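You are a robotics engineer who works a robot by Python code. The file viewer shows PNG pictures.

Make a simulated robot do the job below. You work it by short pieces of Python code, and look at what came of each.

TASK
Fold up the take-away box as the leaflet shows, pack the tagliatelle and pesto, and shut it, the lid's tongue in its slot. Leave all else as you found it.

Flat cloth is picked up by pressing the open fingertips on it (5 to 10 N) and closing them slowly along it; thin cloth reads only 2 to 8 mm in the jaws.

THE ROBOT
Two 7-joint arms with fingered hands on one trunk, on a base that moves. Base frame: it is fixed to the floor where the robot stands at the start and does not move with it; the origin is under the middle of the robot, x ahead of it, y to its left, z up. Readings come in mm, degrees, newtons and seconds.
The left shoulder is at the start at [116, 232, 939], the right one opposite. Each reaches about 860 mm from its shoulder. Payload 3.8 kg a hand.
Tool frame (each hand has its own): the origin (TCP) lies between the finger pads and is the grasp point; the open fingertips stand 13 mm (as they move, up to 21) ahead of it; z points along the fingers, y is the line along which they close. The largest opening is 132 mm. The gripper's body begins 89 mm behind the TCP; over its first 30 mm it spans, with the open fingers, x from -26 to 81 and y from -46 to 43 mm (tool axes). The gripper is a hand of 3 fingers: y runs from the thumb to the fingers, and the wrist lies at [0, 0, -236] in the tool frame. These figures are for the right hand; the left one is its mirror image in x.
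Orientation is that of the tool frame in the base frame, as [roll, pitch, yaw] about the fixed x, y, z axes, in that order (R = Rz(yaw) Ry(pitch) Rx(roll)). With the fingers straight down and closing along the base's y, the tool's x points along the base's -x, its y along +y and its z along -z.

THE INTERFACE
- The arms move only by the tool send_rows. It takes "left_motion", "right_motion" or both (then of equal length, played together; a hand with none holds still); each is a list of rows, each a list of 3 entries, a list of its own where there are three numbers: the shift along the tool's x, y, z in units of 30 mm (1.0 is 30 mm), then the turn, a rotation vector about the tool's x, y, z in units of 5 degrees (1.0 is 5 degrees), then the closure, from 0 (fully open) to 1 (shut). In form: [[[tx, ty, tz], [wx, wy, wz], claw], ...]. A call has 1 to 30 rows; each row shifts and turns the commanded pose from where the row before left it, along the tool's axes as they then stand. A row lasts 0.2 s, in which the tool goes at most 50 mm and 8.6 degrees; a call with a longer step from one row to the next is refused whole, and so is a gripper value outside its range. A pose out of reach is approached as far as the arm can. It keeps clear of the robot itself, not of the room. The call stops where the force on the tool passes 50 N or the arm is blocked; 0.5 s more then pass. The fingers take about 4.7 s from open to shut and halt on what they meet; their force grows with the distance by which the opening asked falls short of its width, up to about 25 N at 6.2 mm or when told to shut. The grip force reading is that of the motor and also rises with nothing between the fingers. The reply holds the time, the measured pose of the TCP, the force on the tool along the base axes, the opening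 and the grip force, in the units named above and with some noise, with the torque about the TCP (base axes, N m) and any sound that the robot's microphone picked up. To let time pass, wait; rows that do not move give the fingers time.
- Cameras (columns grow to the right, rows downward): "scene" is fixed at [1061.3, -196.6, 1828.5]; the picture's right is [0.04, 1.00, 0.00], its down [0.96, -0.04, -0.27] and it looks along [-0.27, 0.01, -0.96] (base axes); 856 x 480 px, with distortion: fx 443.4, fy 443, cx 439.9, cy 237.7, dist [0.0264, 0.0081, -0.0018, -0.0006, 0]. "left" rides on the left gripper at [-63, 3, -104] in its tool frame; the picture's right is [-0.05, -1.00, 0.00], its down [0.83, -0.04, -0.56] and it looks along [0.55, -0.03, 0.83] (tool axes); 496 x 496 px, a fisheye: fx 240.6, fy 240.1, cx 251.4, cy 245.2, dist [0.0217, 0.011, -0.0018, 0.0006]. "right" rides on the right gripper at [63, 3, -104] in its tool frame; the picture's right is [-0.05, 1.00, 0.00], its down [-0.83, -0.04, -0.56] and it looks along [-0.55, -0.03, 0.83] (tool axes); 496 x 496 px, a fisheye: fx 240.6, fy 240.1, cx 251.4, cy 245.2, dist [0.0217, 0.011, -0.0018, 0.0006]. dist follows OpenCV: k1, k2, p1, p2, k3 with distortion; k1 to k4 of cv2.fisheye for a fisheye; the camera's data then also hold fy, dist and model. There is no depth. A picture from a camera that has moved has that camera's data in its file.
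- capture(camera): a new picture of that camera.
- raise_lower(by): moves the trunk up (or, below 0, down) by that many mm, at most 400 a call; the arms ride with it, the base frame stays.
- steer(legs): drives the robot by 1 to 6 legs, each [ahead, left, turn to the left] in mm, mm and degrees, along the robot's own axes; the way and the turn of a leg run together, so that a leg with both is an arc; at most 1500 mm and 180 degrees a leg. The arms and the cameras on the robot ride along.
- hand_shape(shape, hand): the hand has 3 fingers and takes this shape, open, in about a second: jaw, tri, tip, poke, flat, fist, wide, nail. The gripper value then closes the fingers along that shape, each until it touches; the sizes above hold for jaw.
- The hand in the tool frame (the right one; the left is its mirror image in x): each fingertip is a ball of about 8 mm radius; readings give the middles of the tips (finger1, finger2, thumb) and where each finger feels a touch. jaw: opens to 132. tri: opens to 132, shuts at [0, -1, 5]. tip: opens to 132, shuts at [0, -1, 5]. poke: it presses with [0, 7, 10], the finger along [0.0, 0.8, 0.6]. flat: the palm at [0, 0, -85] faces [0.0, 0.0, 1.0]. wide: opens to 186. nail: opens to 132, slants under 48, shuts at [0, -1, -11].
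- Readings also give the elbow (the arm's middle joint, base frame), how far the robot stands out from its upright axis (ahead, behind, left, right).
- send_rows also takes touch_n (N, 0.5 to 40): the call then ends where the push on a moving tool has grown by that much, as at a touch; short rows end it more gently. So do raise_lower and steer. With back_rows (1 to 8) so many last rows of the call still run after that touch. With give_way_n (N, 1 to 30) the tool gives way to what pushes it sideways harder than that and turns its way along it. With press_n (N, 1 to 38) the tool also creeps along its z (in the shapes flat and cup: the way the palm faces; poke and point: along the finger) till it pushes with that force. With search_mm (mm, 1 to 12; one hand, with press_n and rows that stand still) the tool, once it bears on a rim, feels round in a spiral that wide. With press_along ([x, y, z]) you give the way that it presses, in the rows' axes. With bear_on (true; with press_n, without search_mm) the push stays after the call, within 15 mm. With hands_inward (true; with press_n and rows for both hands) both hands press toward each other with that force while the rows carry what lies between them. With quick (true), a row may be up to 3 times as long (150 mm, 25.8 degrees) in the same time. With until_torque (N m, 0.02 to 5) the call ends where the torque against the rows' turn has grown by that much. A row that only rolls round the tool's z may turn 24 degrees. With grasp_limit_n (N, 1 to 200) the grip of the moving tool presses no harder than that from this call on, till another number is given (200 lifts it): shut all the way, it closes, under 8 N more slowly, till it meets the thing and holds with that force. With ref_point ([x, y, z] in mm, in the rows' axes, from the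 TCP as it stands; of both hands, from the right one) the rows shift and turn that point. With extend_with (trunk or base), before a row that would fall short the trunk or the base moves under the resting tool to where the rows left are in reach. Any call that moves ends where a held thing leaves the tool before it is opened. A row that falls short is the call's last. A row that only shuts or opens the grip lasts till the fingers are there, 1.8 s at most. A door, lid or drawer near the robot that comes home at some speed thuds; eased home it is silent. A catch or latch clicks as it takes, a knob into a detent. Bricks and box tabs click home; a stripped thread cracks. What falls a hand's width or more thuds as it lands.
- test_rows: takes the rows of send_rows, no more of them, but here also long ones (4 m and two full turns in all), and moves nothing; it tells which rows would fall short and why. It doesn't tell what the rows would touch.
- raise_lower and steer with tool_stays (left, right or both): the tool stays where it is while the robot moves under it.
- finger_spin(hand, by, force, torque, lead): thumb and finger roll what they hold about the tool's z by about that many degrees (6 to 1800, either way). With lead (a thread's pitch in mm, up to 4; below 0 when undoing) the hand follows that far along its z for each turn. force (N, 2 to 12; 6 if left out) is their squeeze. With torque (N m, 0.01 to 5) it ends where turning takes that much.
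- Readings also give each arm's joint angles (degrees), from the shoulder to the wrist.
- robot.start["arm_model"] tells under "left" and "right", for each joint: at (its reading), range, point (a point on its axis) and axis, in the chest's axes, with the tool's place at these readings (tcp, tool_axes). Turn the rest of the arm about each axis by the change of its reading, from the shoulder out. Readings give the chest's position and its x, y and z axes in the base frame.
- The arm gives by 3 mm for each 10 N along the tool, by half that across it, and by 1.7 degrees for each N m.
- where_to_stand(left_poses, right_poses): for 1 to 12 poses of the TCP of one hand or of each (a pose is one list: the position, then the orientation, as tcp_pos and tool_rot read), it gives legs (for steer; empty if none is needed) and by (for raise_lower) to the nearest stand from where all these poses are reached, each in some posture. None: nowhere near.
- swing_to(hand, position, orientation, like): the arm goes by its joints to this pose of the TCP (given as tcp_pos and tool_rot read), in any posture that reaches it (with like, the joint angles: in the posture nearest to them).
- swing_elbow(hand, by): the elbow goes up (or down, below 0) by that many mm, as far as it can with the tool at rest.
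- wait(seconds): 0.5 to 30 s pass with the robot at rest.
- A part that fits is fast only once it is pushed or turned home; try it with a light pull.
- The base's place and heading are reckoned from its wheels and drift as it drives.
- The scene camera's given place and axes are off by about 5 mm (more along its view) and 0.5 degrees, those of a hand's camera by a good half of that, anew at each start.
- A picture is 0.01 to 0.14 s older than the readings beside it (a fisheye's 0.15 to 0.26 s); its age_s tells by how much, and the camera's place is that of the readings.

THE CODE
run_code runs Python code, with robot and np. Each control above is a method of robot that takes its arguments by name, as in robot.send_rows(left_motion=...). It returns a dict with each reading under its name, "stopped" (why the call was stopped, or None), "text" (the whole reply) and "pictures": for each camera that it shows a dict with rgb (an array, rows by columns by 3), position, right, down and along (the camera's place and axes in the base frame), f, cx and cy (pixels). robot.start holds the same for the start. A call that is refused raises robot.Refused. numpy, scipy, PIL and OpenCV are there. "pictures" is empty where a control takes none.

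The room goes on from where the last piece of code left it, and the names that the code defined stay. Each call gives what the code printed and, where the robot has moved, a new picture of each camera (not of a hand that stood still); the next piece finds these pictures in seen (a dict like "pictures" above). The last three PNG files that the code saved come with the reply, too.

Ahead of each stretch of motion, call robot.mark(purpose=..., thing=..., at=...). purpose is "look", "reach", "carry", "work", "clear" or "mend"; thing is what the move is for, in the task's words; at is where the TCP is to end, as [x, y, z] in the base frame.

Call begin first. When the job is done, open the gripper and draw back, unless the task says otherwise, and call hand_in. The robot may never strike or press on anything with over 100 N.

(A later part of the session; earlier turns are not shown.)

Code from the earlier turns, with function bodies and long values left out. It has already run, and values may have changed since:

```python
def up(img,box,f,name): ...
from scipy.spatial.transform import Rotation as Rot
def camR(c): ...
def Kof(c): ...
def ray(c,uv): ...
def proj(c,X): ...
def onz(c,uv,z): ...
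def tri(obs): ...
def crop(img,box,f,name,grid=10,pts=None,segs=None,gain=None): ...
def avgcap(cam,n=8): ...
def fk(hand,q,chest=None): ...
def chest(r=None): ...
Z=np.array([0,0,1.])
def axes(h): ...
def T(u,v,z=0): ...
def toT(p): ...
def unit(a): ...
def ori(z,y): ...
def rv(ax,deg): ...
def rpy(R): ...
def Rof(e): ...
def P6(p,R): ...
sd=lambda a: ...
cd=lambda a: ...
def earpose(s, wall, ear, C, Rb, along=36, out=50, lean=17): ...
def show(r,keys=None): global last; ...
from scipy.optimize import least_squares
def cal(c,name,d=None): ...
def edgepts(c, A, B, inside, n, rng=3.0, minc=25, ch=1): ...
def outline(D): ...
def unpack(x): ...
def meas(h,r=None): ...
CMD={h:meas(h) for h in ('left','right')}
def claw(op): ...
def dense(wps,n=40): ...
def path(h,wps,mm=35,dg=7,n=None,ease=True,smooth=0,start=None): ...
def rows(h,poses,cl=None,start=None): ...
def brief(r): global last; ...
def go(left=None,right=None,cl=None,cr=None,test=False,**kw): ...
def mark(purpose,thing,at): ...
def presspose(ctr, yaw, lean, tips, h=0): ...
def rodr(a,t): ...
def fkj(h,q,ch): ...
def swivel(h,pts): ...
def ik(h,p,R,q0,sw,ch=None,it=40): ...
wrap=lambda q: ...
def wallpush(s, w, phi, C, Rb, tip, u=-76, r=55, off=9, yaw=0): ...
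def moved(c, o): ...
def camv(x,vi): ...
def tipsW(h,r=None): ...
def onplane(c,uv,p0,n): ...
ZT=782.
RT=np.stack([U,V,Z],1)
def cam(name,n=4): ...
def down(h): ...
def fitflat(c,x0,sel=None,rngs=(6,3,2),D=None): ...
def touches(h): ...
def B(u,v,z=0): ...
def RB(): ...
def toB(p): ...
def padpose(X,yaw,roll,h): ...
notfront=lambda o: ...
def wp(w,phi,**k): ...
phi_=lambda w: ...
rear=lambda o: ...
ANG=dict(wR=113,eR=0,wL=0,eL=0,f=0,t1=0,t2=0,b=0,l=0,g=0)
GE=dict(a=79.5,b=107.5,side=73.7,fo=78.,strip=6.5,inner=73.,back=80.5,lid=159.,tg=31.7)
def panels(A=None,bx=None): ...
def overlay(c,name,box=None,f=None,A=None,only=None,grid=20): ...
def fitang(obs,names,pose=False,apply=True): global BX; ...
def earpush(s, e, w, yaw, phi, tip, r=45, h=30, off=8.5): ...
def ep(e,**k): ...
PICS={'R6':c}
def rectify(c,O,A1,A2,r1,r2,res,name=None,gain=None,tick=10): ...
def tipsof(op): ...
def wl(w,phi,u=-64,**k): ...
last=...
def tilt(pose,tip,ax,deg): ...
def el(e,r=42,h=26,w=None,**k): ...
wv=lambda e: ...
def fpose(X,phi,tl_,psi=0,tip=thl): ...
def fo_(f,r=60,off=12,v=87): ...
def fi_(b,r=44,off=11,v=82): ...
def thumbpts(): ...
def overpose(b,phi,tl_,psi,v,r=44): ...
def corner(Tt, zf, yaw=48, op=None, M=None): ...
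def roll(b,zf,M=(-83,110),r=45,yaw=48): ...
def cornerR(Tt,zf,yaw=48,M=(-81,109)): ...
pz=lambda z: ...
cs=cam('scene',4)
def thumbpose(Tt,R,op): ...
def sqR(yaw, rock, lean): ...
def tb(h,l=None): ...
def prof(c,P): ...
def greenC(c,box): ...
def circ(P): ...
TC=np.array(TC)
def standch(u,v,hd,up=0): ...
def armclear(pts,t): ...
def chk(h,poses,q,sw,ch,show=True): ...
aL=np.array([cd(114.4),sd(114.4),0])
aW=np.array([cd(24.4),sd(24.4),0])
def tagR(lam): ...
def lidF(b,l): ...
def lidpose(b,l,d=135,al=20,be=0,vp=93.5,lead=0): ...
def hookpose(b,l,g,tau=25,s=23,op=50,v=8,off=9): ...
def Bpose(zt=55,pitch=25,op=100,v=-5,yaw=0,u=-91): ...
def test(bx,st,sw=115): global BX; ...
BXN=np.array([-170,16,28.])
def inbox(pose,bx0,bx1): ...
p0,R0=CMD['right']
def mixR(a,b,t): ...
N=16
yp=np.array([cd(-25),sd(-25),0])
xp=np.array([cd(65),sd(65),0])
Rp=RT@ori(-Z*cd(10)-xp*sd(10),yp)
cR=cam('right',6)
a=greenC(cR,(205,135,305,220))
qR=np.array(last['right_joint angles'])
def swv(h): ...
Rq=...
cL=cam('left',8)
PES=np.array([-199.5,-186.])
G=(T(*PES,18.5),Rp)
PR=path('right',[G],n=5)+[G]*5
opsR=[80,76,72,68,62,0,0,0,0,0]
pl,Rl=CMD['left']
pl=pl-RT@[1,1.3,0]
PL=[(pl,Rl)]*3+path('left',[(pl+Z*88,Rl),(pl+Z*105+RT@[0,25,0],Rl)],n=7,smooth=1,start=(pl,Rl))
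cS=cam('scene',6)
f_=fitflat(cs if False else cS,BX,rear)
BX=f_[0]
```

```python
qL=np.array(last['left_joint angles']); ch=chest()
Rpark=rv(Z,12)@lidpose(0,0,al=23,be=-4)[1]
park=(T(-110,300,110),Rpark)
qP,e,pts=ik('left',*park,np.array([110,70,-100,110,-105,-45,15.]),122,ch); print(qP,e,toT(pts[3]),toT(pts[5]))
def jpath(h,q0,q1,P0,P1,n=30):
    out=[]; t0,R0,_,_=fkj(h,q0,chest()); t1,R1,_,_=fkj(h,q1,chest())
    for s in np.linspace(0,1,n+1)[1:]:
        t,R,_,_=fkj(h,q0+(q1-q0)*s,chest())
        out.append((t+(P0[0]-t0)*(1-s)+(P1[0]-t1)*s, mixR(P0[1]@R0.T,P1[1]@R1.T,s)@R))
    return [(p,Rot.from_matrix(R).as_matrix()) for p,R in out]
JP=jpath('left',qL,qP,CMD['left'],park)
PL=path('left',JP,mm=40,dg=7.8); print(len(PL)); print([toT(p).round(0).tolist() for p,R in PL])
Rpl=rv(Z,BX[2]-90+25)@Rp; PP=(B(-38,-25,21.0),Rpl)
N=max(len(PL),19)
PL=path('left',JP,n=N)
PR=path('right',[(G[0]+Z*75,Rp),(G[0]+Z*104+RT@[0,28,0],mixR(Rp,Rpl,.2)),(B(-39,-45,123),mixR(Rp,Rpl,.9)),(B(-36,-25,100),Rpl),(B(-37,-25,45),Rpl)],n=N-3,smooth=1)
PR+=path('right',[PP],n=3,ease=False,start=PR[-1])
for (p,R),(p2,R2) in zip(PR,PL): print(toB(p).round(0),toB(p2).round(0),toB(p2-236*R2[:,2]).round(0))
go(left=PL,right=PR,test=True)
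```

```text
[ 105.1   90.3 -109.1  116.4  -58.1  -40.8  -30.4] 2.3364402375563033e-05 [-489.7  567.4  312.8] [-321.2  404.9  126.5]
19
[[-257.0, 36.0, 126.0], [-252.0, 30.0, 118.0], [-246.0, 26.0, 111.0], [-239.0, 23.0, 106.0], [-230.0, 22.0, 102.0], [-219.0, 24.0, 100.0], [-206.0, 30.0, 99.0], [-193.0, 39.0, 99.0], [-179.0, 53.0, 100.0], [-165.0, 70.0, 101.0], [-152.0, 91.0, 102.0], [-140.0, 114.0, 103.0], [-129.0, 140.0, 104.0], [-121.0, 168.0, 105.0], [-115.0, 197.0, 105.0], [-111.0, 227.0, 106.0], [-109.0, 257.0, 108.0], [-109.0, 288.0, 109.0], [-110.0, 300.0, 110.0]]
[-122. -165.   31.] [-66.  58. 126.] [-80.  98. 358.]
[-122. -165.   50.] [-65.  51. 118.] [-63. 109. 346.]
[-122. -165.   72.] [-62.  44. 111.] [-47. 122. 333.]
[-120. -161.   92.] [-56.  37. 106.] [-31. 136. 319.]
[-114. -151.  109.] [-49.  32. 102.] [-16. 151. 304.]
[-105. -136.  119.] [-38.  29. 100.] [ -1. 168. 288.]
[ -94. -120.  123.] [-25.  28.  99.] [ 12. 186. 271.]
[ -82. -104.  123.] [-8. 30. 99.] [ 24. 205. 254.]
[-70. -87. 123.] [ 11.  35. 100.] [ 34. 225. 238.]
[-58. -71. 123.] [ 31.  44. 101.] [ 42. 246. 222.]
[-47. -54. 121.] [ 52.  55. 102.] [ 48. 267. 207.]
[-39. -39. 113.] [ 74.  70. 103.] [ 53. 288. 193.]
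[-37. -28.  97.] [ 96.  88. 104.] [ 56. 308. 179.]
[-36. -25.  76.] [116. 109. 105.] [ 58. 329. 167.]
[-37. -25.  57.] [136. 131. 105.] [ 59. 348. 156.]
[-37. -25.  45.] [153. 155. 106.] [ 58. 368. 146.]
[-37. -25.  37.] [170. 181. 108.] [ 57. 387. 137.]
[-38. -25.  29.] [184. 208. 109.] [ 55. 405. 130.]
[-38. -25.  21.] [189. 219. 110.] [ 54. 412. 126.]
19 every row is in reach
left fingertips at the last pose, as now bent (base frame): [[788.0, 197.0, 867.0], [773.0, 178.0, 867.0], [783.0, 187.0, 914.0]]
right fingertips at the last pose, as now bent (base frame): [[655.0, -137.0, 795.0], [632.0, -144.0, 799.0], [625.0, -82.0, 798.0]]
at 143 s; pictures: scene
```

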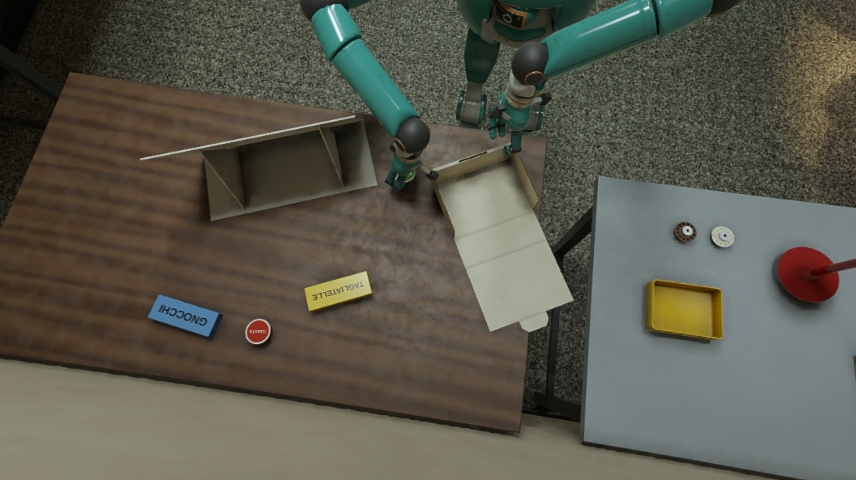

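```python
def wpath(h,q0,q1,P0,P1,n=16,lift=0):
    ch=chest(); t0,R0,pts0,_=fkj(h,q0,ch); t1,R1,pts1,_=fkj(h,q1,ch); s0,s1=swivel(h,pts0),swivel(h,pts1); x=q0[:4].copy(); out=[]
    for s in np.linspace(0,1,n+1)[1:]:
        p=P0[0]+(P1[0]-P0[0])*(1-(1-s)**1.3)+Z*lift*np.sin(np.pi*s); w=q0[4:]+(q1[4:]-q0[4:])*s
        def res(x):
            t,R,pts,_=fkj(h,np.r_[x,w],ch); return np.r_[t-p,swivel(h,pts)-(s0+(s1-s0)*s)]
        x=least_squares(res,x).x; R=fkj(h,np.r_[x,w],ch)[1]
        out.append((p,Rot.from_matrix(mixR(P0[1]@R0.T,P1[1]@R1.T,s)@R).as_matrix()))
    return out
JP=wpath('left',qL,qP,CMD['left'],park)
PL=path('left',JP,mm=40,dg=7.8); N=max(len(PL),19); PL=path('left',JP,n=N)
PR=path('right',[(G[0]+Z*75,Rp),(G[0]+Z*104+RT@[0,28,0],mixR(Rp,Rpl,.2)),(B(-39,-45,123),mixR(Rp,Rpl,.9)),(B(-36,-25,100),Rpl),(B(-37,-25,45),Rpl)],n=N-3,smooth=1)
PR+=path('right',[PP],n=3,ease=False,start=PR[-1])
dmin=min(np.linalg.norm(np.linspace(p,p-236*R[:,2],10)[:,None]-np.linspace(p2,p2-236*R2[:,2],10)[None],axis=2).min() for (p,R),(p2,R2) in zip(PR,PL)); print(N,dmin)
assert dmin>170
mark('carry','pesto',PP[0])
r=go(left=PL+[PL[-1]]*3,right=PR+[PP]*3,cl=claw(40),cr=[1]*(N+1)+[claw(64)]*2)
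tb('right')
```

```text
19 224.1264797409844
t 148.9 stopped: None ["left joints allow a turn about the tool's z of: [210.0, -270.0]", "right joints allow a turn about the tool's z of: [60.0, -290.0]"] chest [155.7, 60.8, 1052.6]
  left T [-110.9  301.   108.5] err [-0.9  1.  -1.5] [-0.  -0.1  0.2] F [0.5 0.1 0.4] M [0.01, 0.04, -0.01] op 39.1 0.1 
     q [34.4, 64.1, -11.1, 114.8, -165.0, 15.0, 46.8] elbowT [-576.9  567.4  103.3] tips [[-12.0, 27.7, 5.1], [12.0, 28.4, 4.9], [0.2, -28.5, 4.3]] {'left_mean force': [0.14, 0.01, 0.09], "left joints allow a turn about the tool's z of": [210.0, -270.0]}
  right T [-191.6  -23.4   19.8] err [ 1.1 -0.3 -1.2] [-0.2  0.2  0.3] F [-1.   0.  -0.1] M [0.01, -0.03, 0.02] op 63.5 0.0 
     q [128.7, 40.0, -104.6, 75.2, 115.5, -79.2, 116.0] elbowT [-335.5 -222.6  344.7] tips [[12.2, 39.2, 5.5], [-11.9, 40.7, 5.8], [0.0, -40.6, 3.6]] {'right_mean force': [-0.21, 0.17, 0.27], "right joints allow a turn about the tool's z of": [60.0, -290.0]}
right tipsB [[-26.0, -64.9, 12.3], [-49.7, -66.5, 16.3], [-38.0, 14.8, 16.2]] touchB []
at 149 s; pictures: scene, right, left
```

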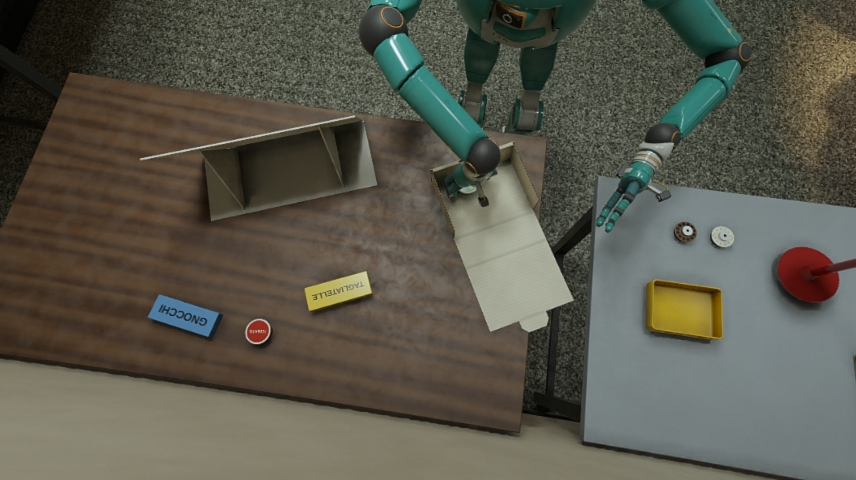

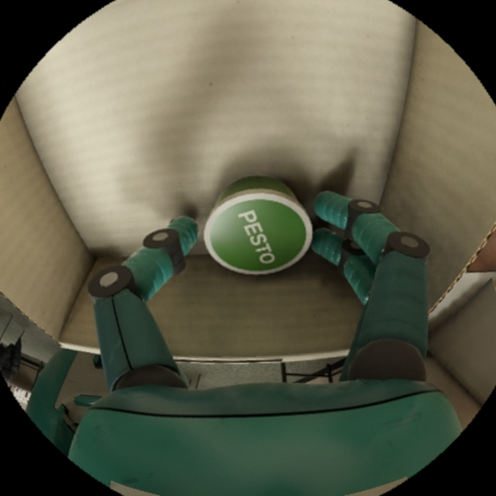

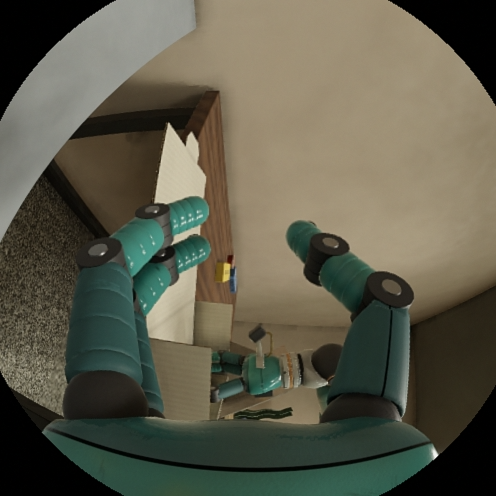

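```python
mark('clear','pesto',meas('right')[0]+Z*100)
r=robot.raise_lower(by=100); CMD['left']=meas('left',r); CMD['right']=meas('right',r); brief(r)
print(r['stands out'],r['trunk travel left (down, up)'],r['robot x, y, heading'],swv('right'),swv('left'))
def movedch(u,v,hd):
    x,y,h0=last['robot x, y, heading']; c,R=chest(); D=rv(Z,hd-11.13-h0); o=T(u,v); o[2]=0
    return o+D@(c-[x,y,0]),D@R
def movedpose(P,u,v,hd):
    x,y,h0=last['robot x, y, heading']; D=rv(Z,hd-11.13-h0); o=T(u,v); o[2]=0
    return o+D@(P[0]-[x,y,0]),D@P[1]
qR=np.array(last['right_joint angles'])
for st in [(-530,55,-.4),(-545,55,-.4),(-540,20,-.4),(-560,30,6)]:
    print(st); chk('right',[movedpose(CMD['right'],*st),(T(119,-288.6,70),tagR(10)),(T(119,-288.6,17),tagR(10))],qR,swv('right')-4,movedch(*st))
    chk('right',[(T(119,-288.6,17),tagR(10))],qR,95,movedch(*st))
```

```text
t 150.7 stopped: None [] chest [117.8, 67.2, 1158.8]
  left T [-111.7  300.5  206. ] err [0. 0. 0.] [0. 0. 0.] F [0.9 0.5 0.5] M [0.01, 0.03, -0.01] op 39.4 0.1 
     q [27.4, 41.3, -3.5, 105.0, -124.5, 24.7, -10.3] elbowT [-594.1  491.7  140.3] tips [[-12.0, 27.7, 5.1], [12.0, 28.4, 4.9], [0.2, -28.5, 4.3]] {}
  right T [-194.3  -23.2  117.3] err [0. 0. 0.] [0. 0. 0.] F [-0.3  0.5  0.1] M [0.02, -0.03, -0.02] op 63.5 0.0 
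     q [94.5, 28.1, -66.3, 59.1, 85.2, -100.7, 110.7] elbowT [-371.7 -206.5  351.2] tips [[12.2, 39.2, 5.5], [-11.9, 40.7, 5.8], [0.0, -40.6, 3.6]] {}
[652.0, 280.0, 516.0, 329.0] [-453.0, 28.0] [110.2, 72.2, -11.5] 82.16749604462414 44.354407328651256
(-530, 55, -0.4)
   right [ 19. -24. 117.] q [  93   27  -62   60   82 -103  111] e 0.0 d 568 elb [-160. -210.  341.] wr [ 57.  -4. 350.] clr 61
   right [ 119. -289.   70.] q [ 82  44 -56  48  66 -87  -6] e 0.001 d 591 elb [-190. -315.  321.] wr [ 102. -251.  303.] clr 18
   right [ 119. -289.   17.] q [ 79  40 -57  41  64 -81  -8] e 0.0 d 601 elb [-189. -299.  297.] wr [ 102. -251.  250.] clr -6
   right [ 119. -289.   17.] q [ 85  43 -75  42  80 -75  -6] e 0.001 d 601 elb [-184. -302.  321.] wr [ 102. -251.  250.] clr 19
(-545, 55, -0.4)
   right [  4. -24. 117.] q [  93   27  -62   60   82 -103  111] e 0.0 d 568 elb [-175. -210.  341.] wr [ 42.  -4. 350.] clr 59
   right [ 119. -289.   70.] q [ 85  40 -58  38  66 -85 -11] e 0.0 d 606 elb [-194. -290.  327.] wr [ 102. -251.  303.] clr 25
   right [ 119. -289.   17.] q [ 83  35 -58  29  66 -78 -14] e 0.001 d 615 elb [-192. -267.  304.] wr [ 102. -251.  250.] clr 3
   right [ 119. -289.   17.] q [ 87  36 -76  29  81 -74 -13] e 0.0 d 615 elb [-189. -268.  318.] wr [ 102. -251.  250.] clr 18
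(-540, 20, -0.4)
   right [  9. -59. 117.] q [  93   27  -62   60   82 -103  111] e 0.0 d 568 elb [-170. -245.  341.] wr [ 47. -39. 350.] clr 46
   right [ 119. -289.   70.] q [ 85  39 -58  43  66 -86  -5] e 0.001 d 598 elb [-188. -321.  324.] wr [ 102. -251.  303.] clr 21
   right [ 119. -289.   17.] q [ 82  35 -59  36  65 -80  -7] e 0.0 d 608 elb [-188. -303.  300.] wr [ 102. -251.  250.] clr -3
   right [ 119. -289.   17.] q [ 87  37 -76  36  80 -75  -5] e 0.001 d 607 elb [-184. -305.  320.] wr [ 102. -251.  250.] clr 18
(-560, 30, 6)
   right [ -5.  13. 117.] q [  93   27  -62   60   82 -103  111] e 0.0 d 568 elb [-162. -192.  341.] wr [ 30.  37. 350.] clr 69
   right [ 119. -289.   70.] q [ 80  48 -54  47  66 -87  -5] e 0.001 d 593 elb [-188. -321.  322.] wr [ 102. -251.  303.] clr 19
   right [ 119. -289.   17.] q [ 77  44 -55  40  64 -81  -7] e 0.0 d 603 elb [-188. -305.  297.] wr [ 102. -251.  250.] clr -5
   right [ 119. -289.   17.] q [ 83  46 -73  40  80 -75  -5] e 0.001 d 602 elb [-183. -308.  321.] wr [ 102. -251.  250.] clr 18
at 151 s; pictures: scene, right, left
```

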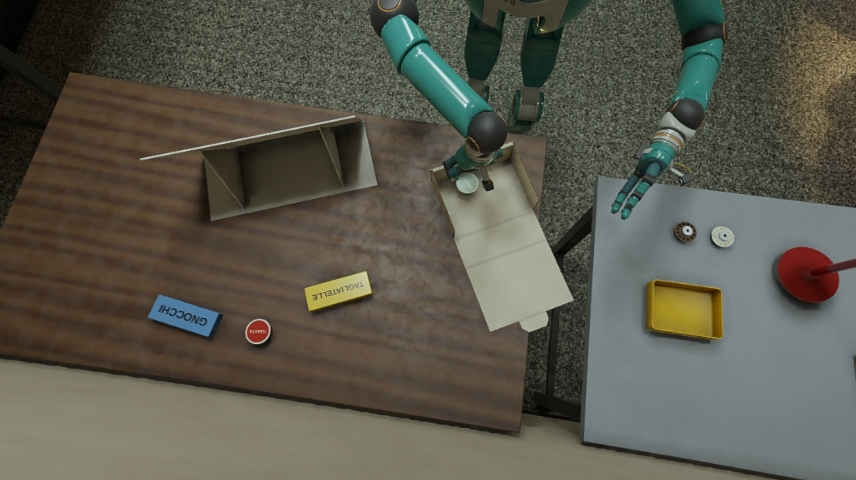

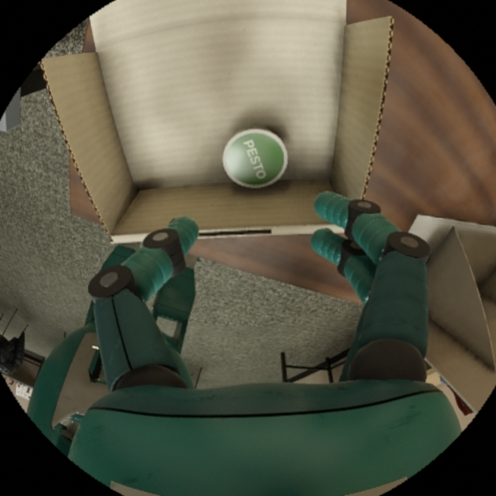

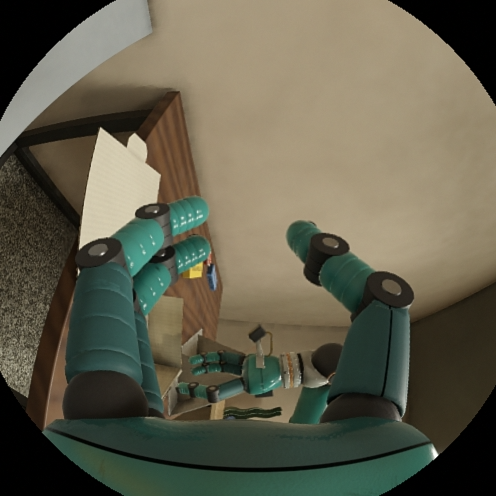

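```python
PICS['S14']=cam('scene',8); f_=fitflat(PICS['S14'],BX,rear); print(f_); BX=f_[0]
PICS['R14']=cam('right',8); PICS['L14']=cam('left',8)
mark('reach','tagliatelle',T(119,-288.6,17))
r=robot.steer(legs=[[205,-20,8]]); CMD['left']=meas('left',r); CMD['right']=meas('right',r); brief(r)
x,y,hd=r['robot x, y, heading']; print(toT([x,y,ZT]),hd+11.13)
qR=np.array(last['right_joint angles'])
for sw in (80,120,135,150): qT=chk('right',[(T(119,-288.6,95),tagR(10)),(T(119,-288.6,17),tagR(10))],qR,sw,chest())
```

```text
(array([-171.3,   17. ,   28.6]), 66, 0.07)
t 156.6 stopped: stopped in leg 1: the robot was blocked (the scanner: something stands in the base's way); the commanded pose is now the measured one ['stops so far: 1', "stopped in leg 1: the robot was blocked (the scanner: something stands in the base's way); the commanded pose is now the measured one"] chest [241.9, 36.2, 1157.7]
  left T [ -5.9 345.  208.1] err [0. 0. 0.] [0. 0. 0.] F [-1.7  0.6 -0.5] M [0.0, -0.01, 0.01] op 39.4 0.0 
     q [27.5, 41.3, -3.5, 105.1, -124.7, 24.9, -10.0] elbowT [-507.2  495.9  140.5] tips [[-12.0, 27.7, 5.1], [12.0, 28.4, 4.9], [0.2, -28.5, 4.3]] {}
  right T [-60.4  16.3 121.2] err [0. 0. 0.] [0. 0. 0.] F [-0.1  0.1  0.2] M [-0.04, 0.02, -0.01] op 63.5 0.0 
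     q [94.6, 28.2, -66.4, 59.3, 85.2, -100.6, 110.9] elbowT [-223.2 -185.9  351.5] tips [[12.2, 39.2, 5.5], [-11.9, 40.7, 5.8], [0.0, -40.6, 3.6]] {}
[-611.6   47.     0. ] 4.630000000000001
   right [ 119. -289.   95.] q [  92   37 -156    4  166  -83  -18] e 1.84 d 618 elb [-240. -255.  303.] wr [  44. -350.  293.] clr 6
   right [ 119. -289.   17.] q [ 100   37 -180   30  185  -59  -18] e 1.266 d 622 elb [-244. -270.  302.] wr [  40. -345.  244.] clr -3
   right [ 119. -289.   95.] q [103  34 -19  -1  24 -72 -25] e 2.058 d 615 elb [-224. -192.  431.] wr [  63. -274.  421.] clr 144
   right [ 119. -289.   17.] q [ 77  31  38  22 -25 -85 -20] e 1.181 d 621 elb [-236. -275.  346.] wr [  40. -359.  267.] clr 35
   right [ 119. -289.   95.] q [ 88  37 -10   7  21 -86 -20] e 2.188 d 622 elb [-236. -259.  324.] wr [  57. -319.  306.] clr 26
   right [ 119. -289.   17.] q [ 94  41 -66  17  68 -67 -12] e 2.635 d 622 elb [-225. -224.  359.] wr [  66. -291.  344.] clr 66
   right [ 119. -289.   95.] q [100  36 -56   6  63 -74 -23] e 2.189 d 619 elb [-222. -197.  394.] wr [  68. -271.  405.] clr 108
   right [ 119. -289.   17.] q [ 96  35 -60  11  64 -64 -20] e 2.241 d 620 elb [-222. -194.  372.] wr [  72. -251.  366.] clr 91
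at 157 s; pictures: scene, right, left
```

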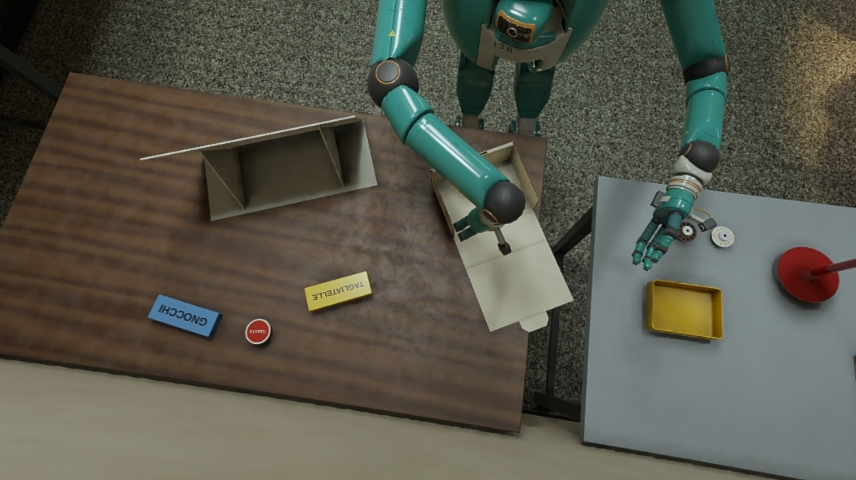

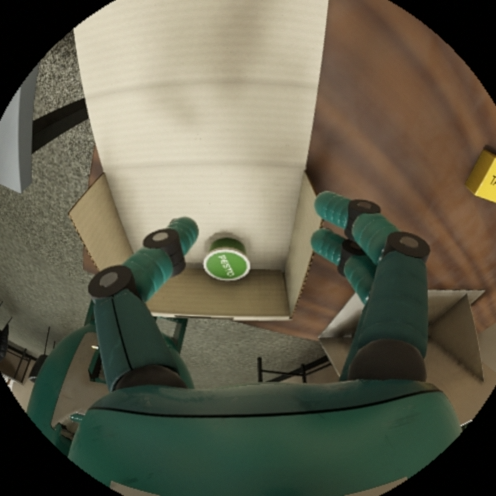

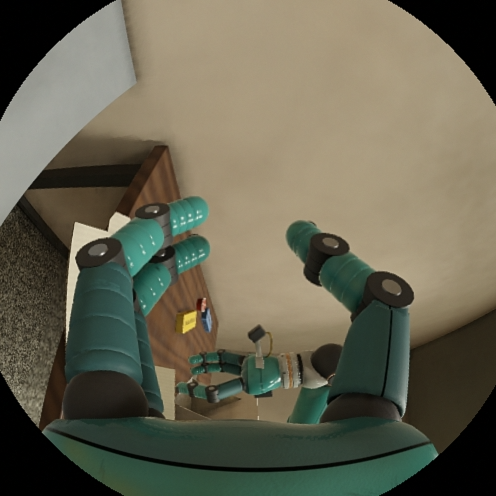

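```python
def tagR(lam,kap=0): return RT@rv(aL,-kap)@ori(-Z*cd(lam)-aL*sd(lam),aW)
print(tagR(14,3)[:,2]@RT)
st=(-613,47,18.6); ch=movedch(*st)
chk('right',[movedpose(CMD['right'],*st)],qR,82,ch)
for sw in (120,140): qT=chk('right',[(T(112,-282,85),tagR(14,3)),(T(118,-286,17),tagR(14,3))],np.array([100,70,-120,50,120,-60,-10.]),sw,ch)
print(toT(movedpose(CMD['left'],*st)[0]))
r=robot.steer(legs=[[-2,0,14]]); CMD['left']=meas('left',r); CMD['right']=meas('right',r); brief(r)
x,y,hd=r['robot x, y, heading']; print(toT([x,y,ZT]),hd+11.13)
```

```text
[ 0.1 -0.2 -1. ]
   right [-71. 150. 121.] q [  95   28  -66   59   85 -101  111] e 0.0 d 568 elb [-180.  -84.  351.] wr [-42. 181. 354.] clr 150
   right [ 112. -282.   85.] q [  94   69 -101   55   99  -66    0] e 0.002 d 578 elb [-200. -301.  406.] wr [  77. -235.  314.] clr 101
   right [ 118. -286.   17.] q [ 84  62 -96  44  98 -62  -3] e 0.001 d 596 elb [-192. -282.  355.] wr [  83. -239.  246.] clr 52
   right [ 112. -282.   85.] q [ 105   65 -128   54  118  -57   -3] e 0.001 d 579 elb [-192. -275.  437.] wr [  77. -235.  314.] clr 128
   right [ 118. -286.   17.] q [  93   60 -121   44  118  -54   -6] e 0.001 d 597 elb [-184. -262.  379.] wr [  83. -239.  246.] clr 77
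[-97.2 482.4 208.1]
t 158.1 stopped: None ['stops so far: 1'] chest [239.1, 37.0, 1157.9]
  left T [-98.4 482.5 208.3] err [0. 0. 0.] [0. 0. 0.] F [-0.5  0.1 -0.9] M [0.02, -0.04, -0.02] op 39.4 0.1 
     q [27.5, 41.3, -3.5, 105.1, -124.7, 24.9, -10.0] elbowT [-619.5  509.   139.8] tips [[-12.0, 27.7, 5.1], [12.0, 28.4, 4.9], [0.2, -28.5, 4.3]] {}
  right T [-70.9 150.4 120.9] err [0. 0. 0.] [0. 0. 0.] F [ 0.1 -0.7 -0.1] M [-0.02, 0.03, 0.04] op 63.5 0.0 
     q [94.6, 28.2, -66.4, 59.3, 85.2, -100.6, 110.9] elbowT [-179.9  -82.5  351.4] tips [[12.2, 39.2, 5.5], [-11.9, 40.7, 5.8], [0.0, -40.6, 3.6]] {}
[-613.1   42.5    0. ] 18.330000000000002
at 158 s; pictures: scene, right, left
```

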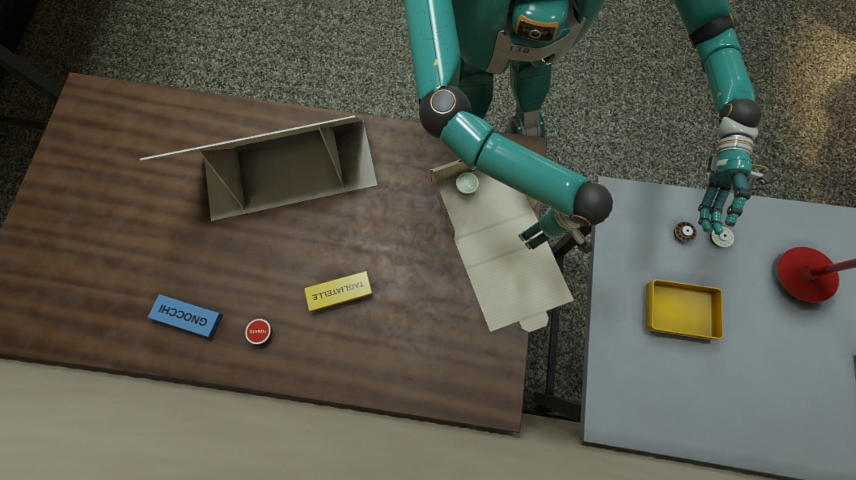

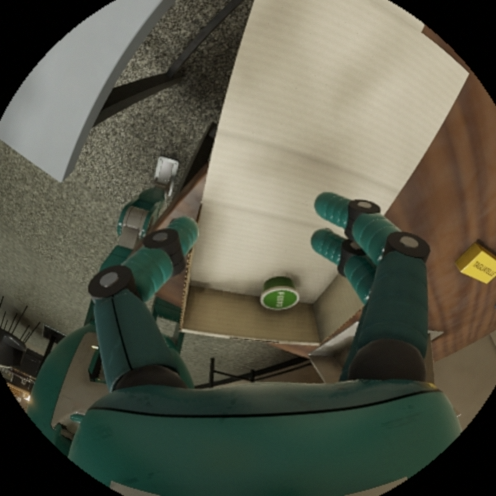

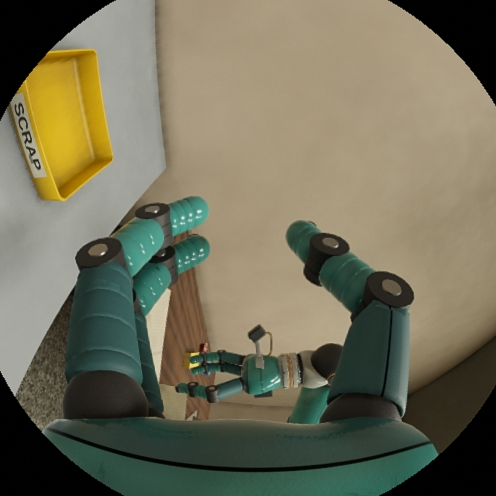

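```python
qR=np.array(last['right_joint angles']); ch=chest()
PRE=(T(116,-284,88),tagR(14,3))
qT,e,pts=ik('right',*PRE,np.array([105,65,-128,54,118,-57,-3.]),142,ch); print(qT,e)
ok=True
for s in np.linspace(0,1,9):
    t,R,pts,_=fkj('right',qR+(qT-qR)*s,ch); c=armclear(pts,t); print(toT(t).round(0),toB(t).round(0),c); ok&=(c>60 and toT(t)[2]>75)
assert ok
def rpy(R): return [float(a) for a in Rot.from_matrix(R).as_euler('xyz',degrees=True)]
mark('reach','tagliatelle',T(118,-286,17))
r=robot.swing_to(hand='right',position=[float(a) for a in PRE[0]],orientation=rpy(PRE[1]),like=[float(a) for a in qT]); CMD['right']=PRE; CMD['left']=meas('left',r); brief(r)
print(swv('right'))
cR=cam('right',8); PICS['R15']=cR
crop(cR['rgb'],(120,40,400,320),4,'r.png',grid=20,segs=[proj(cR,np.linspace(T(*TC[i][:2],24),T(*TC[(i+1)%4][:2],24),10)) for i in range(4)])
```

```text
[ 105.4   63.6 -129.9   51.1  121.   -57.2   -5.4] 4.778198788244481e-06
[-72. 149. 120.] [150.  68. 120.] 150
[-43. 115. 105.] [160.  24. 105.] 141
[-13.  75.  93.] [167. -25.  93.] 133
[16. 28. 84.] [170. -80.  84.] 126
[ 44. -23.  78.] [ 170. -139.   78.] 121
[ 69. -81.  75.] [ 164. -201.   75.] 119
[  90. -144.   76.] [ 153. -267.   76.] 120
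[ 106. -212.   80.] [ 134. -334.   80.] 123
[ 116. -284.   88.] [ 108. -402.   88.] 129
t 161.1 stopped: None ['stops so far: 1'] chest [239.5, 36.9, 1157.6]
  left T [-98.4 482.6 208.4] err [0. 0. 0.] [0. 0. 0.] F [0.3 0.3 0. ] M [0.03, 0.0, 0.0] op 39.4 0.2 
     q [27.5, 41.3, -3.4, 105.2, -124.7, 24.9, -10.0] elbowT [-617.8  505.7  140.8] tips [[-12.0, 27.7, 5.1], [12.0, 28.4, 4.9], [0.2, -28.5, 4.3]] {}
  right T [ 116.7 -283.4   87.3] err [ 0.7  0.6 -0.7] [0.1 0.  0.3] F [ 0.  -0.2 -0.5] M [0.02, 0.03, -0.03] op 63.5 0.1 
     q [103.1, 65.2, -123.4, 51.6, 115.7, -59.2, -4.3] elbowT [-192.6 -276.   431.3] tips [[12.2, 39.2, 5.5], [-11.9, 40.7, 5.8], [0.0, -40.6, 3.6]] {}
136.74453151093724
at 161 s; pictures: scene, right, r.png
```

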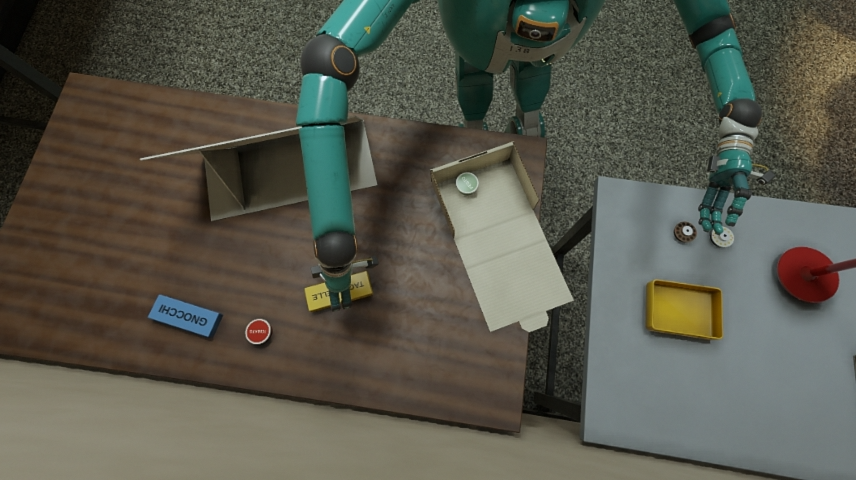

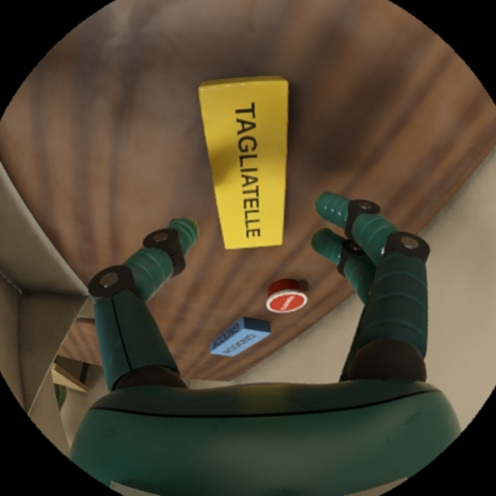

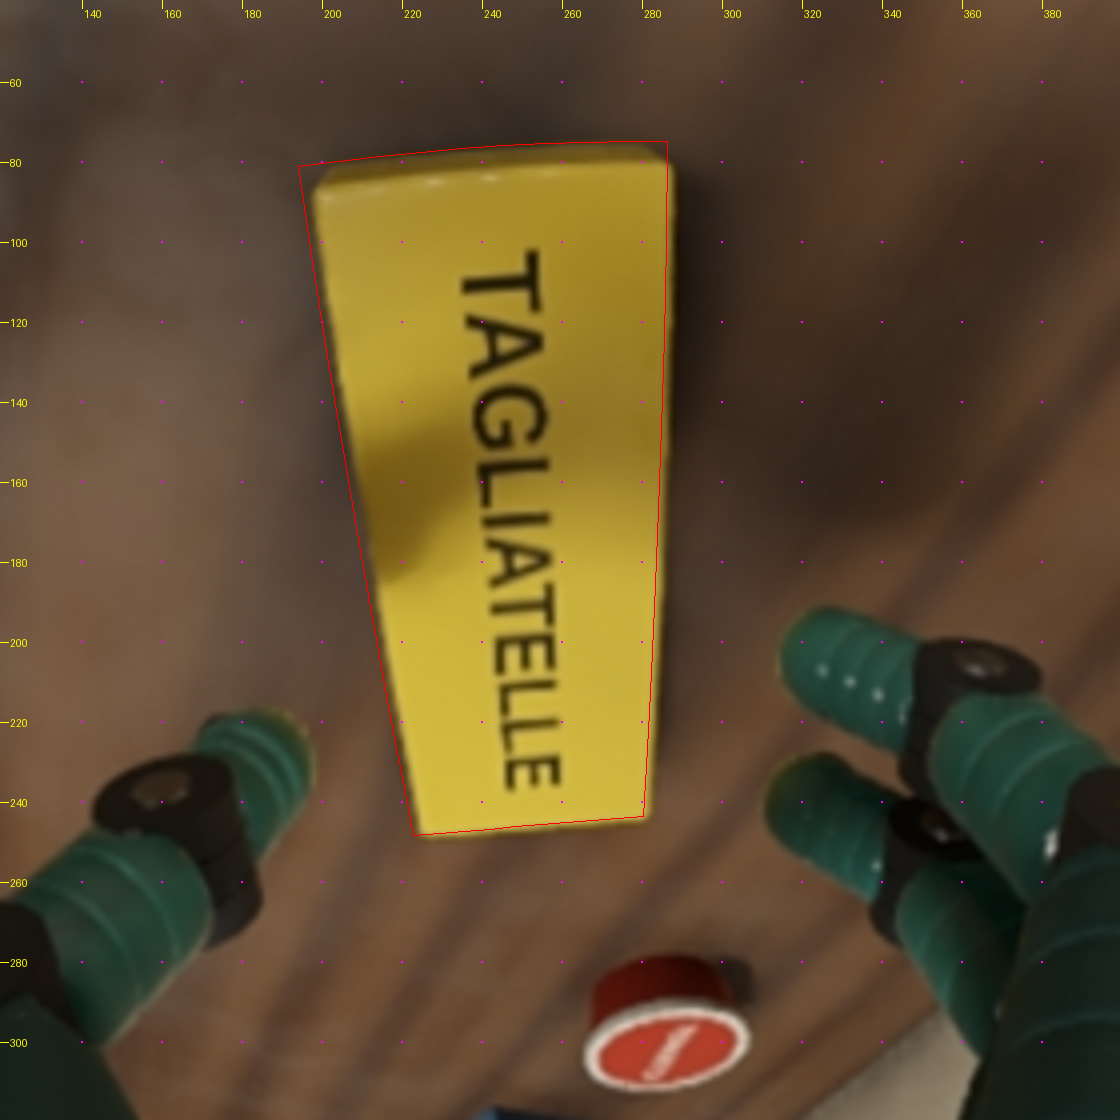

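```python
G=(T(119.5,-286.5,16.8),tagR(12,2))
chk('right',[G],np.array(last['right_joint angles']),swv('right')-15,chest())
PR=path('right',[(G[0]+Z*25,G[1]),G],n=6)+[G]*3
opsR=[80,80,78,76,72,68,0,0,0]
go(right=PR,cr=[claw(o) for o in opsR],test=True)
r=go(right=PR,cr=[claw(o) for o in opsR],grasp_limit_n=15); touches('right'); print(swv('right'),r['right_mean force'])
```

```text
right [ 120. -286.   17.] q [ 85  59 -98  37 104 -63  -9] e 0.0 d 606 elb [-189. -268.  349.] wr [  92. -245.  248.] clr 47
9 every row is in reach
right fingertips at the last pose, as now bent (base frame): [[928.0, -410.0, 793.0], [933.0, -433.0, 798.0], [852.0, -440.0, 793.0]]
t 164.2 stopped: None ["right joints allow a turn about the tool's z of: [190.0, -160.0]", 'stops so far: 1'] chest [239.6, 36.8, 1157.6]
  left T [-98.3 482.5 208.2] err [ 0.1 -0.1 -0.2] [-0.  -0.   0.1] F [ 0.4  0.5 -0.5] M [0.03, 0.01, 0.0] op 39.4 0.0 
     q [27.5, 41.3, -3.4, 105.2, -124.7, 24.9, -10.0] elbowT [-617.8  505.7  140.8] tips [[-12.0, 27.7, 5.1], [12.0, 28.4, 4.9], [0.2, -28.5, 4.3]] {'left_mean force': [-0.15, 0.02, 0.37]}
  right T [ 118.3 -286.3   19.5] err [-1.2  0.2  2.7] [-0.  -0.2  0.2] F [ 0.9  1.1 -0.5] M [0.0, -0.02, -0.04] op 50.9 14.7 
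     q [91.3, 58.5, -117.4, 39.0, 119.2, -57.5, -10.3] elbowT [-182.6 -258.4  363.5] tips [[10.8, 32.8, 5.5], [-11.7, 34.1, 4.8], [-0.4, -33.5, 4.2]] {'right_mean force': [0.1, -0.15, 0.57], 'right_touch': [[10.9, 27.2, 5.5], [-11.5, 28.7, 5.1], [-0.2, -28.4, 4.0]], "right joints allow a turn about the tool's z of": [190.0, -160.0]}
   touch right [ 0.1 -5.6  0. ] 5.6 T [ 139.3 -266.3   12.9]
   touch right [ 0.2 -5.4  0.3] 5.4 T [ 149.6 -285.6   18. ]
   touch right [ 0.2  5.1 -0.2] 5.1 T [  93.1 -299.    14.6]
137.56595405801593 [0.1, -0.15, 0.57]
at 164 s; pictures: scene, right
```

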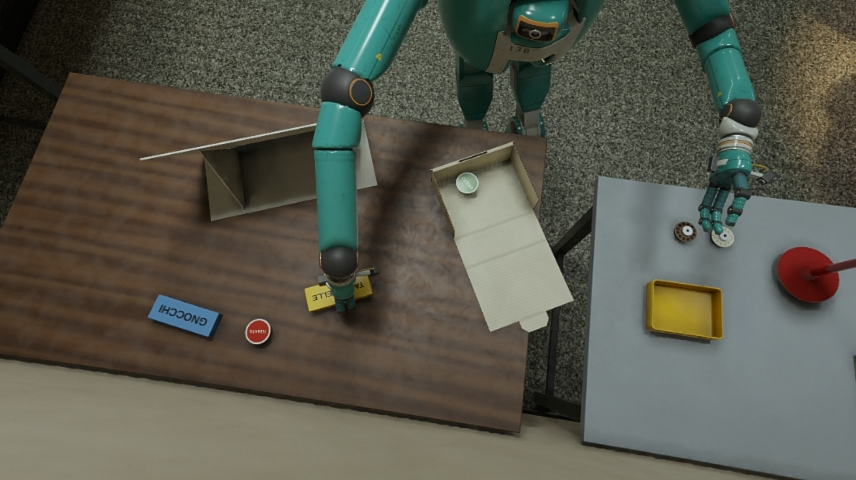

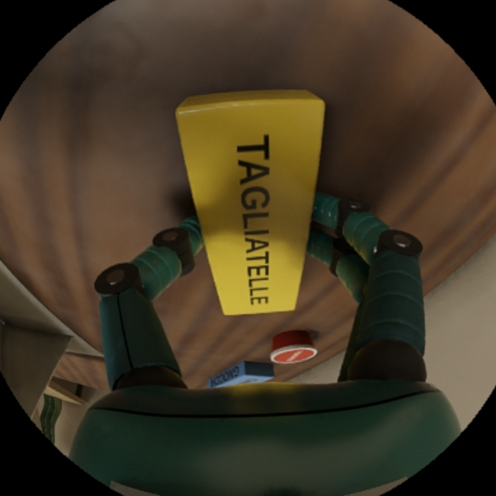

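```python
Rtg=rv(Z,BX[2]-24.4)@G[1]
HOV=(B(38,20,100),Rtg)
PR=path('right',[(G[0]+Z*55+RT@[-10,5,0],G[1]),(B(85,-270,118),mixR(G[1],Rtg,.4)),(B(42,-10,118),Rtg),HOV],mm=42,smooth=1)
PR+=[HOV]*2
mark('carry','tagliatelle',B(38,20,22))
r=go(right=PR)
if not r['stopped']:
    r=robot.steer(legs=[[-25,0,-36]],tool_stays='right'); CMD['left']=meas('left',r); brief(r); CMD['right']=meas('right',r)
    x,y,hd=r['robot x, y, heading']; print(toT([x,y,ZT]),hd+11.13,swv('right'),swv('left'))
```

```text
t 167.3 stopped: None ["right joints allow a turn about the tool's z of: [110.0, -240.0]", 'stops so far: 1'] chest [239.2, 36.7, 1158.2]
  left T [-98.3 482.4 208.2] err [ 0.1 -0.2 -0.2] [-0.  -0.   0.1] F [-0.   0.7 -0.2] M [-0.01, 0.01, -0.01] op 39.4 0.1 
     q [27.4, 41.3, -3.5, 105.0, -124.6, 24.8, -10.1] elbowT [-617.3  506.1  141.2] tips [[-12.0, 27.7, 5.1], [12.0, 28.4, 4.9], [0.2, -28.5, 4.3]] {'left_mean force': [0.08, 0.17, 0.42]}
  right T [-149.5   54.4   97.8] err [-2.   1.6 -2.2] [-0.1 -0.  -0. ] F [-0.2 -0.1 -2. ] M [0.01, 0.01, 0.0] op 50.9 15.1 
     q [123.6, 45.2, -118.6, 108.4, 98.4, -61.3, 69.8] elbowT [-194.2 -142.2  511.7] tips [[10.8, 32.8, 5.5], [-11.7, 34.1, 4.8], [-0.4, -33.5, 4.2]] {'right_mean force': [0.07, 0.3, -1.17], 'right_touch': [[10.7, 27.8, 5.3], [-12.5, 27.9, 4.7], [0.0, -28.5, 4.2]], "right joints allow a turn about the tool's z of": [110.0, -240.0]}
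t 173.1 stopped: None ['stops so far: 1'] chest [216.2, 37.3, 1158.7]
  left T [ 36.   93.9 208.6] err [0. 0. 0.] [0. 0. 0.] F [ 0.2  0.2 -0.6] M [-0.03, 0.01, -0.02] op 39.4 0.0 
     q [27.4, 41.3, -3.5, 105.0, -124.6, 24.8, -10.1] elbowT [-370.8  420.5  138.2] tips [[-12.0, 27.7, 5.1], [12.0, 28.4, 4.9], [0.2, -28.5, 4.3]] {}
  right T [-149.4   54.4   98.1] err [-1.9  1.6 -1.9] [-0.1 -0.1 -0.1] F [ 0.8  0.1 -0.9] M [0.0, 0.03, 0.0] op 50.9 15.2 
     q [120.3, 1.1, -102.6, 60.0, 104.4, -72.2, 34.5] elbowT [-349.1 -130.3  429. ] tips [[10.8, 32.8, 5.5], [-11.7, 34.1, 4.8], [-0.4, -33.5, 4.2]] {'right_touch': [[11.2, 28.8, 5.5], [-12.2, 28.3, 4.9], [-0.2, -27.7, 4.0]]}
[-640.2   45.2    0. ] -17.67 123.67543593966255 44.32877091415353
at 173 s; pictures: scene, right, left
```

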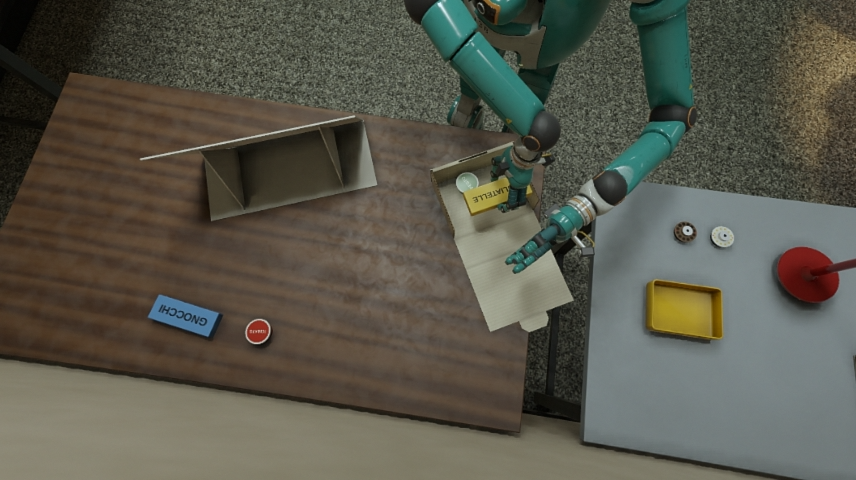

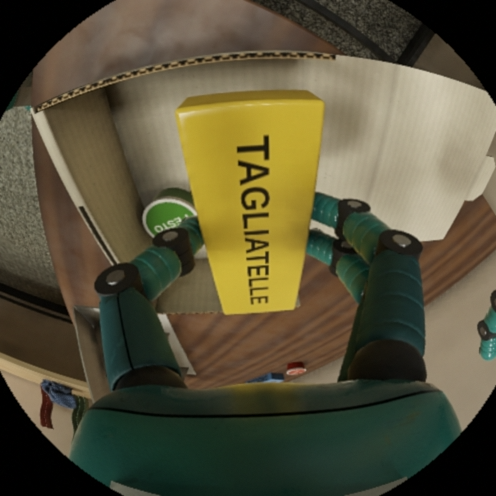

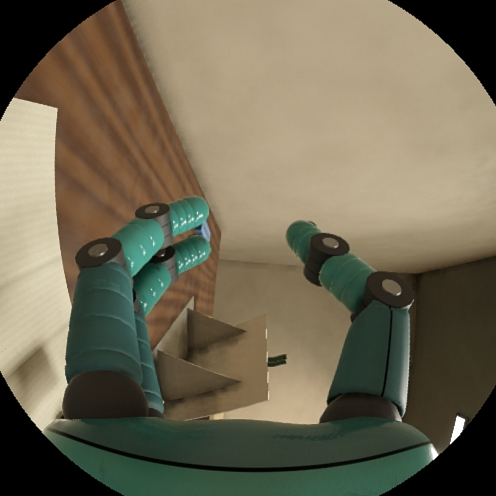

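```python
ANG.update(t1=90,t2=90,wL=90); GE['fo']=75
cR=cam('right',10); cL=cam('left',10); cS=cam('scene',8); PICS['R16']=cR; PICS['L16']=cL; PICS['S16']=cS
overlay(cR,'r.png',(0,20,496,340),2.8,only=['base','wL','wR','b','l','g','slot'],grid=0)
print('scene',fitflat(cS,BX,rear))
for k in ('R16','R14','L14'):
    try: print(k,fitflat(PICS[k],BX,rear))
    except Exception as e: print(k,e)
overlay(cL,'l.png',(0,60,200,400),3,only=['b','l','g'],grid=20)
```

```text
scene (array([-171.3,   16.9,   28.6]), 57, 0.08)
R16 (array([-172.1,   20.4,   28.7]), 34, 0.07)
R14 too many indices for array: array is 1-dimensional, but 2 were indexed
L14 (array([-170.4,   14.3,   28.4]), 40, 0.13)
at 173 s; pictures: r.png, l.png
```

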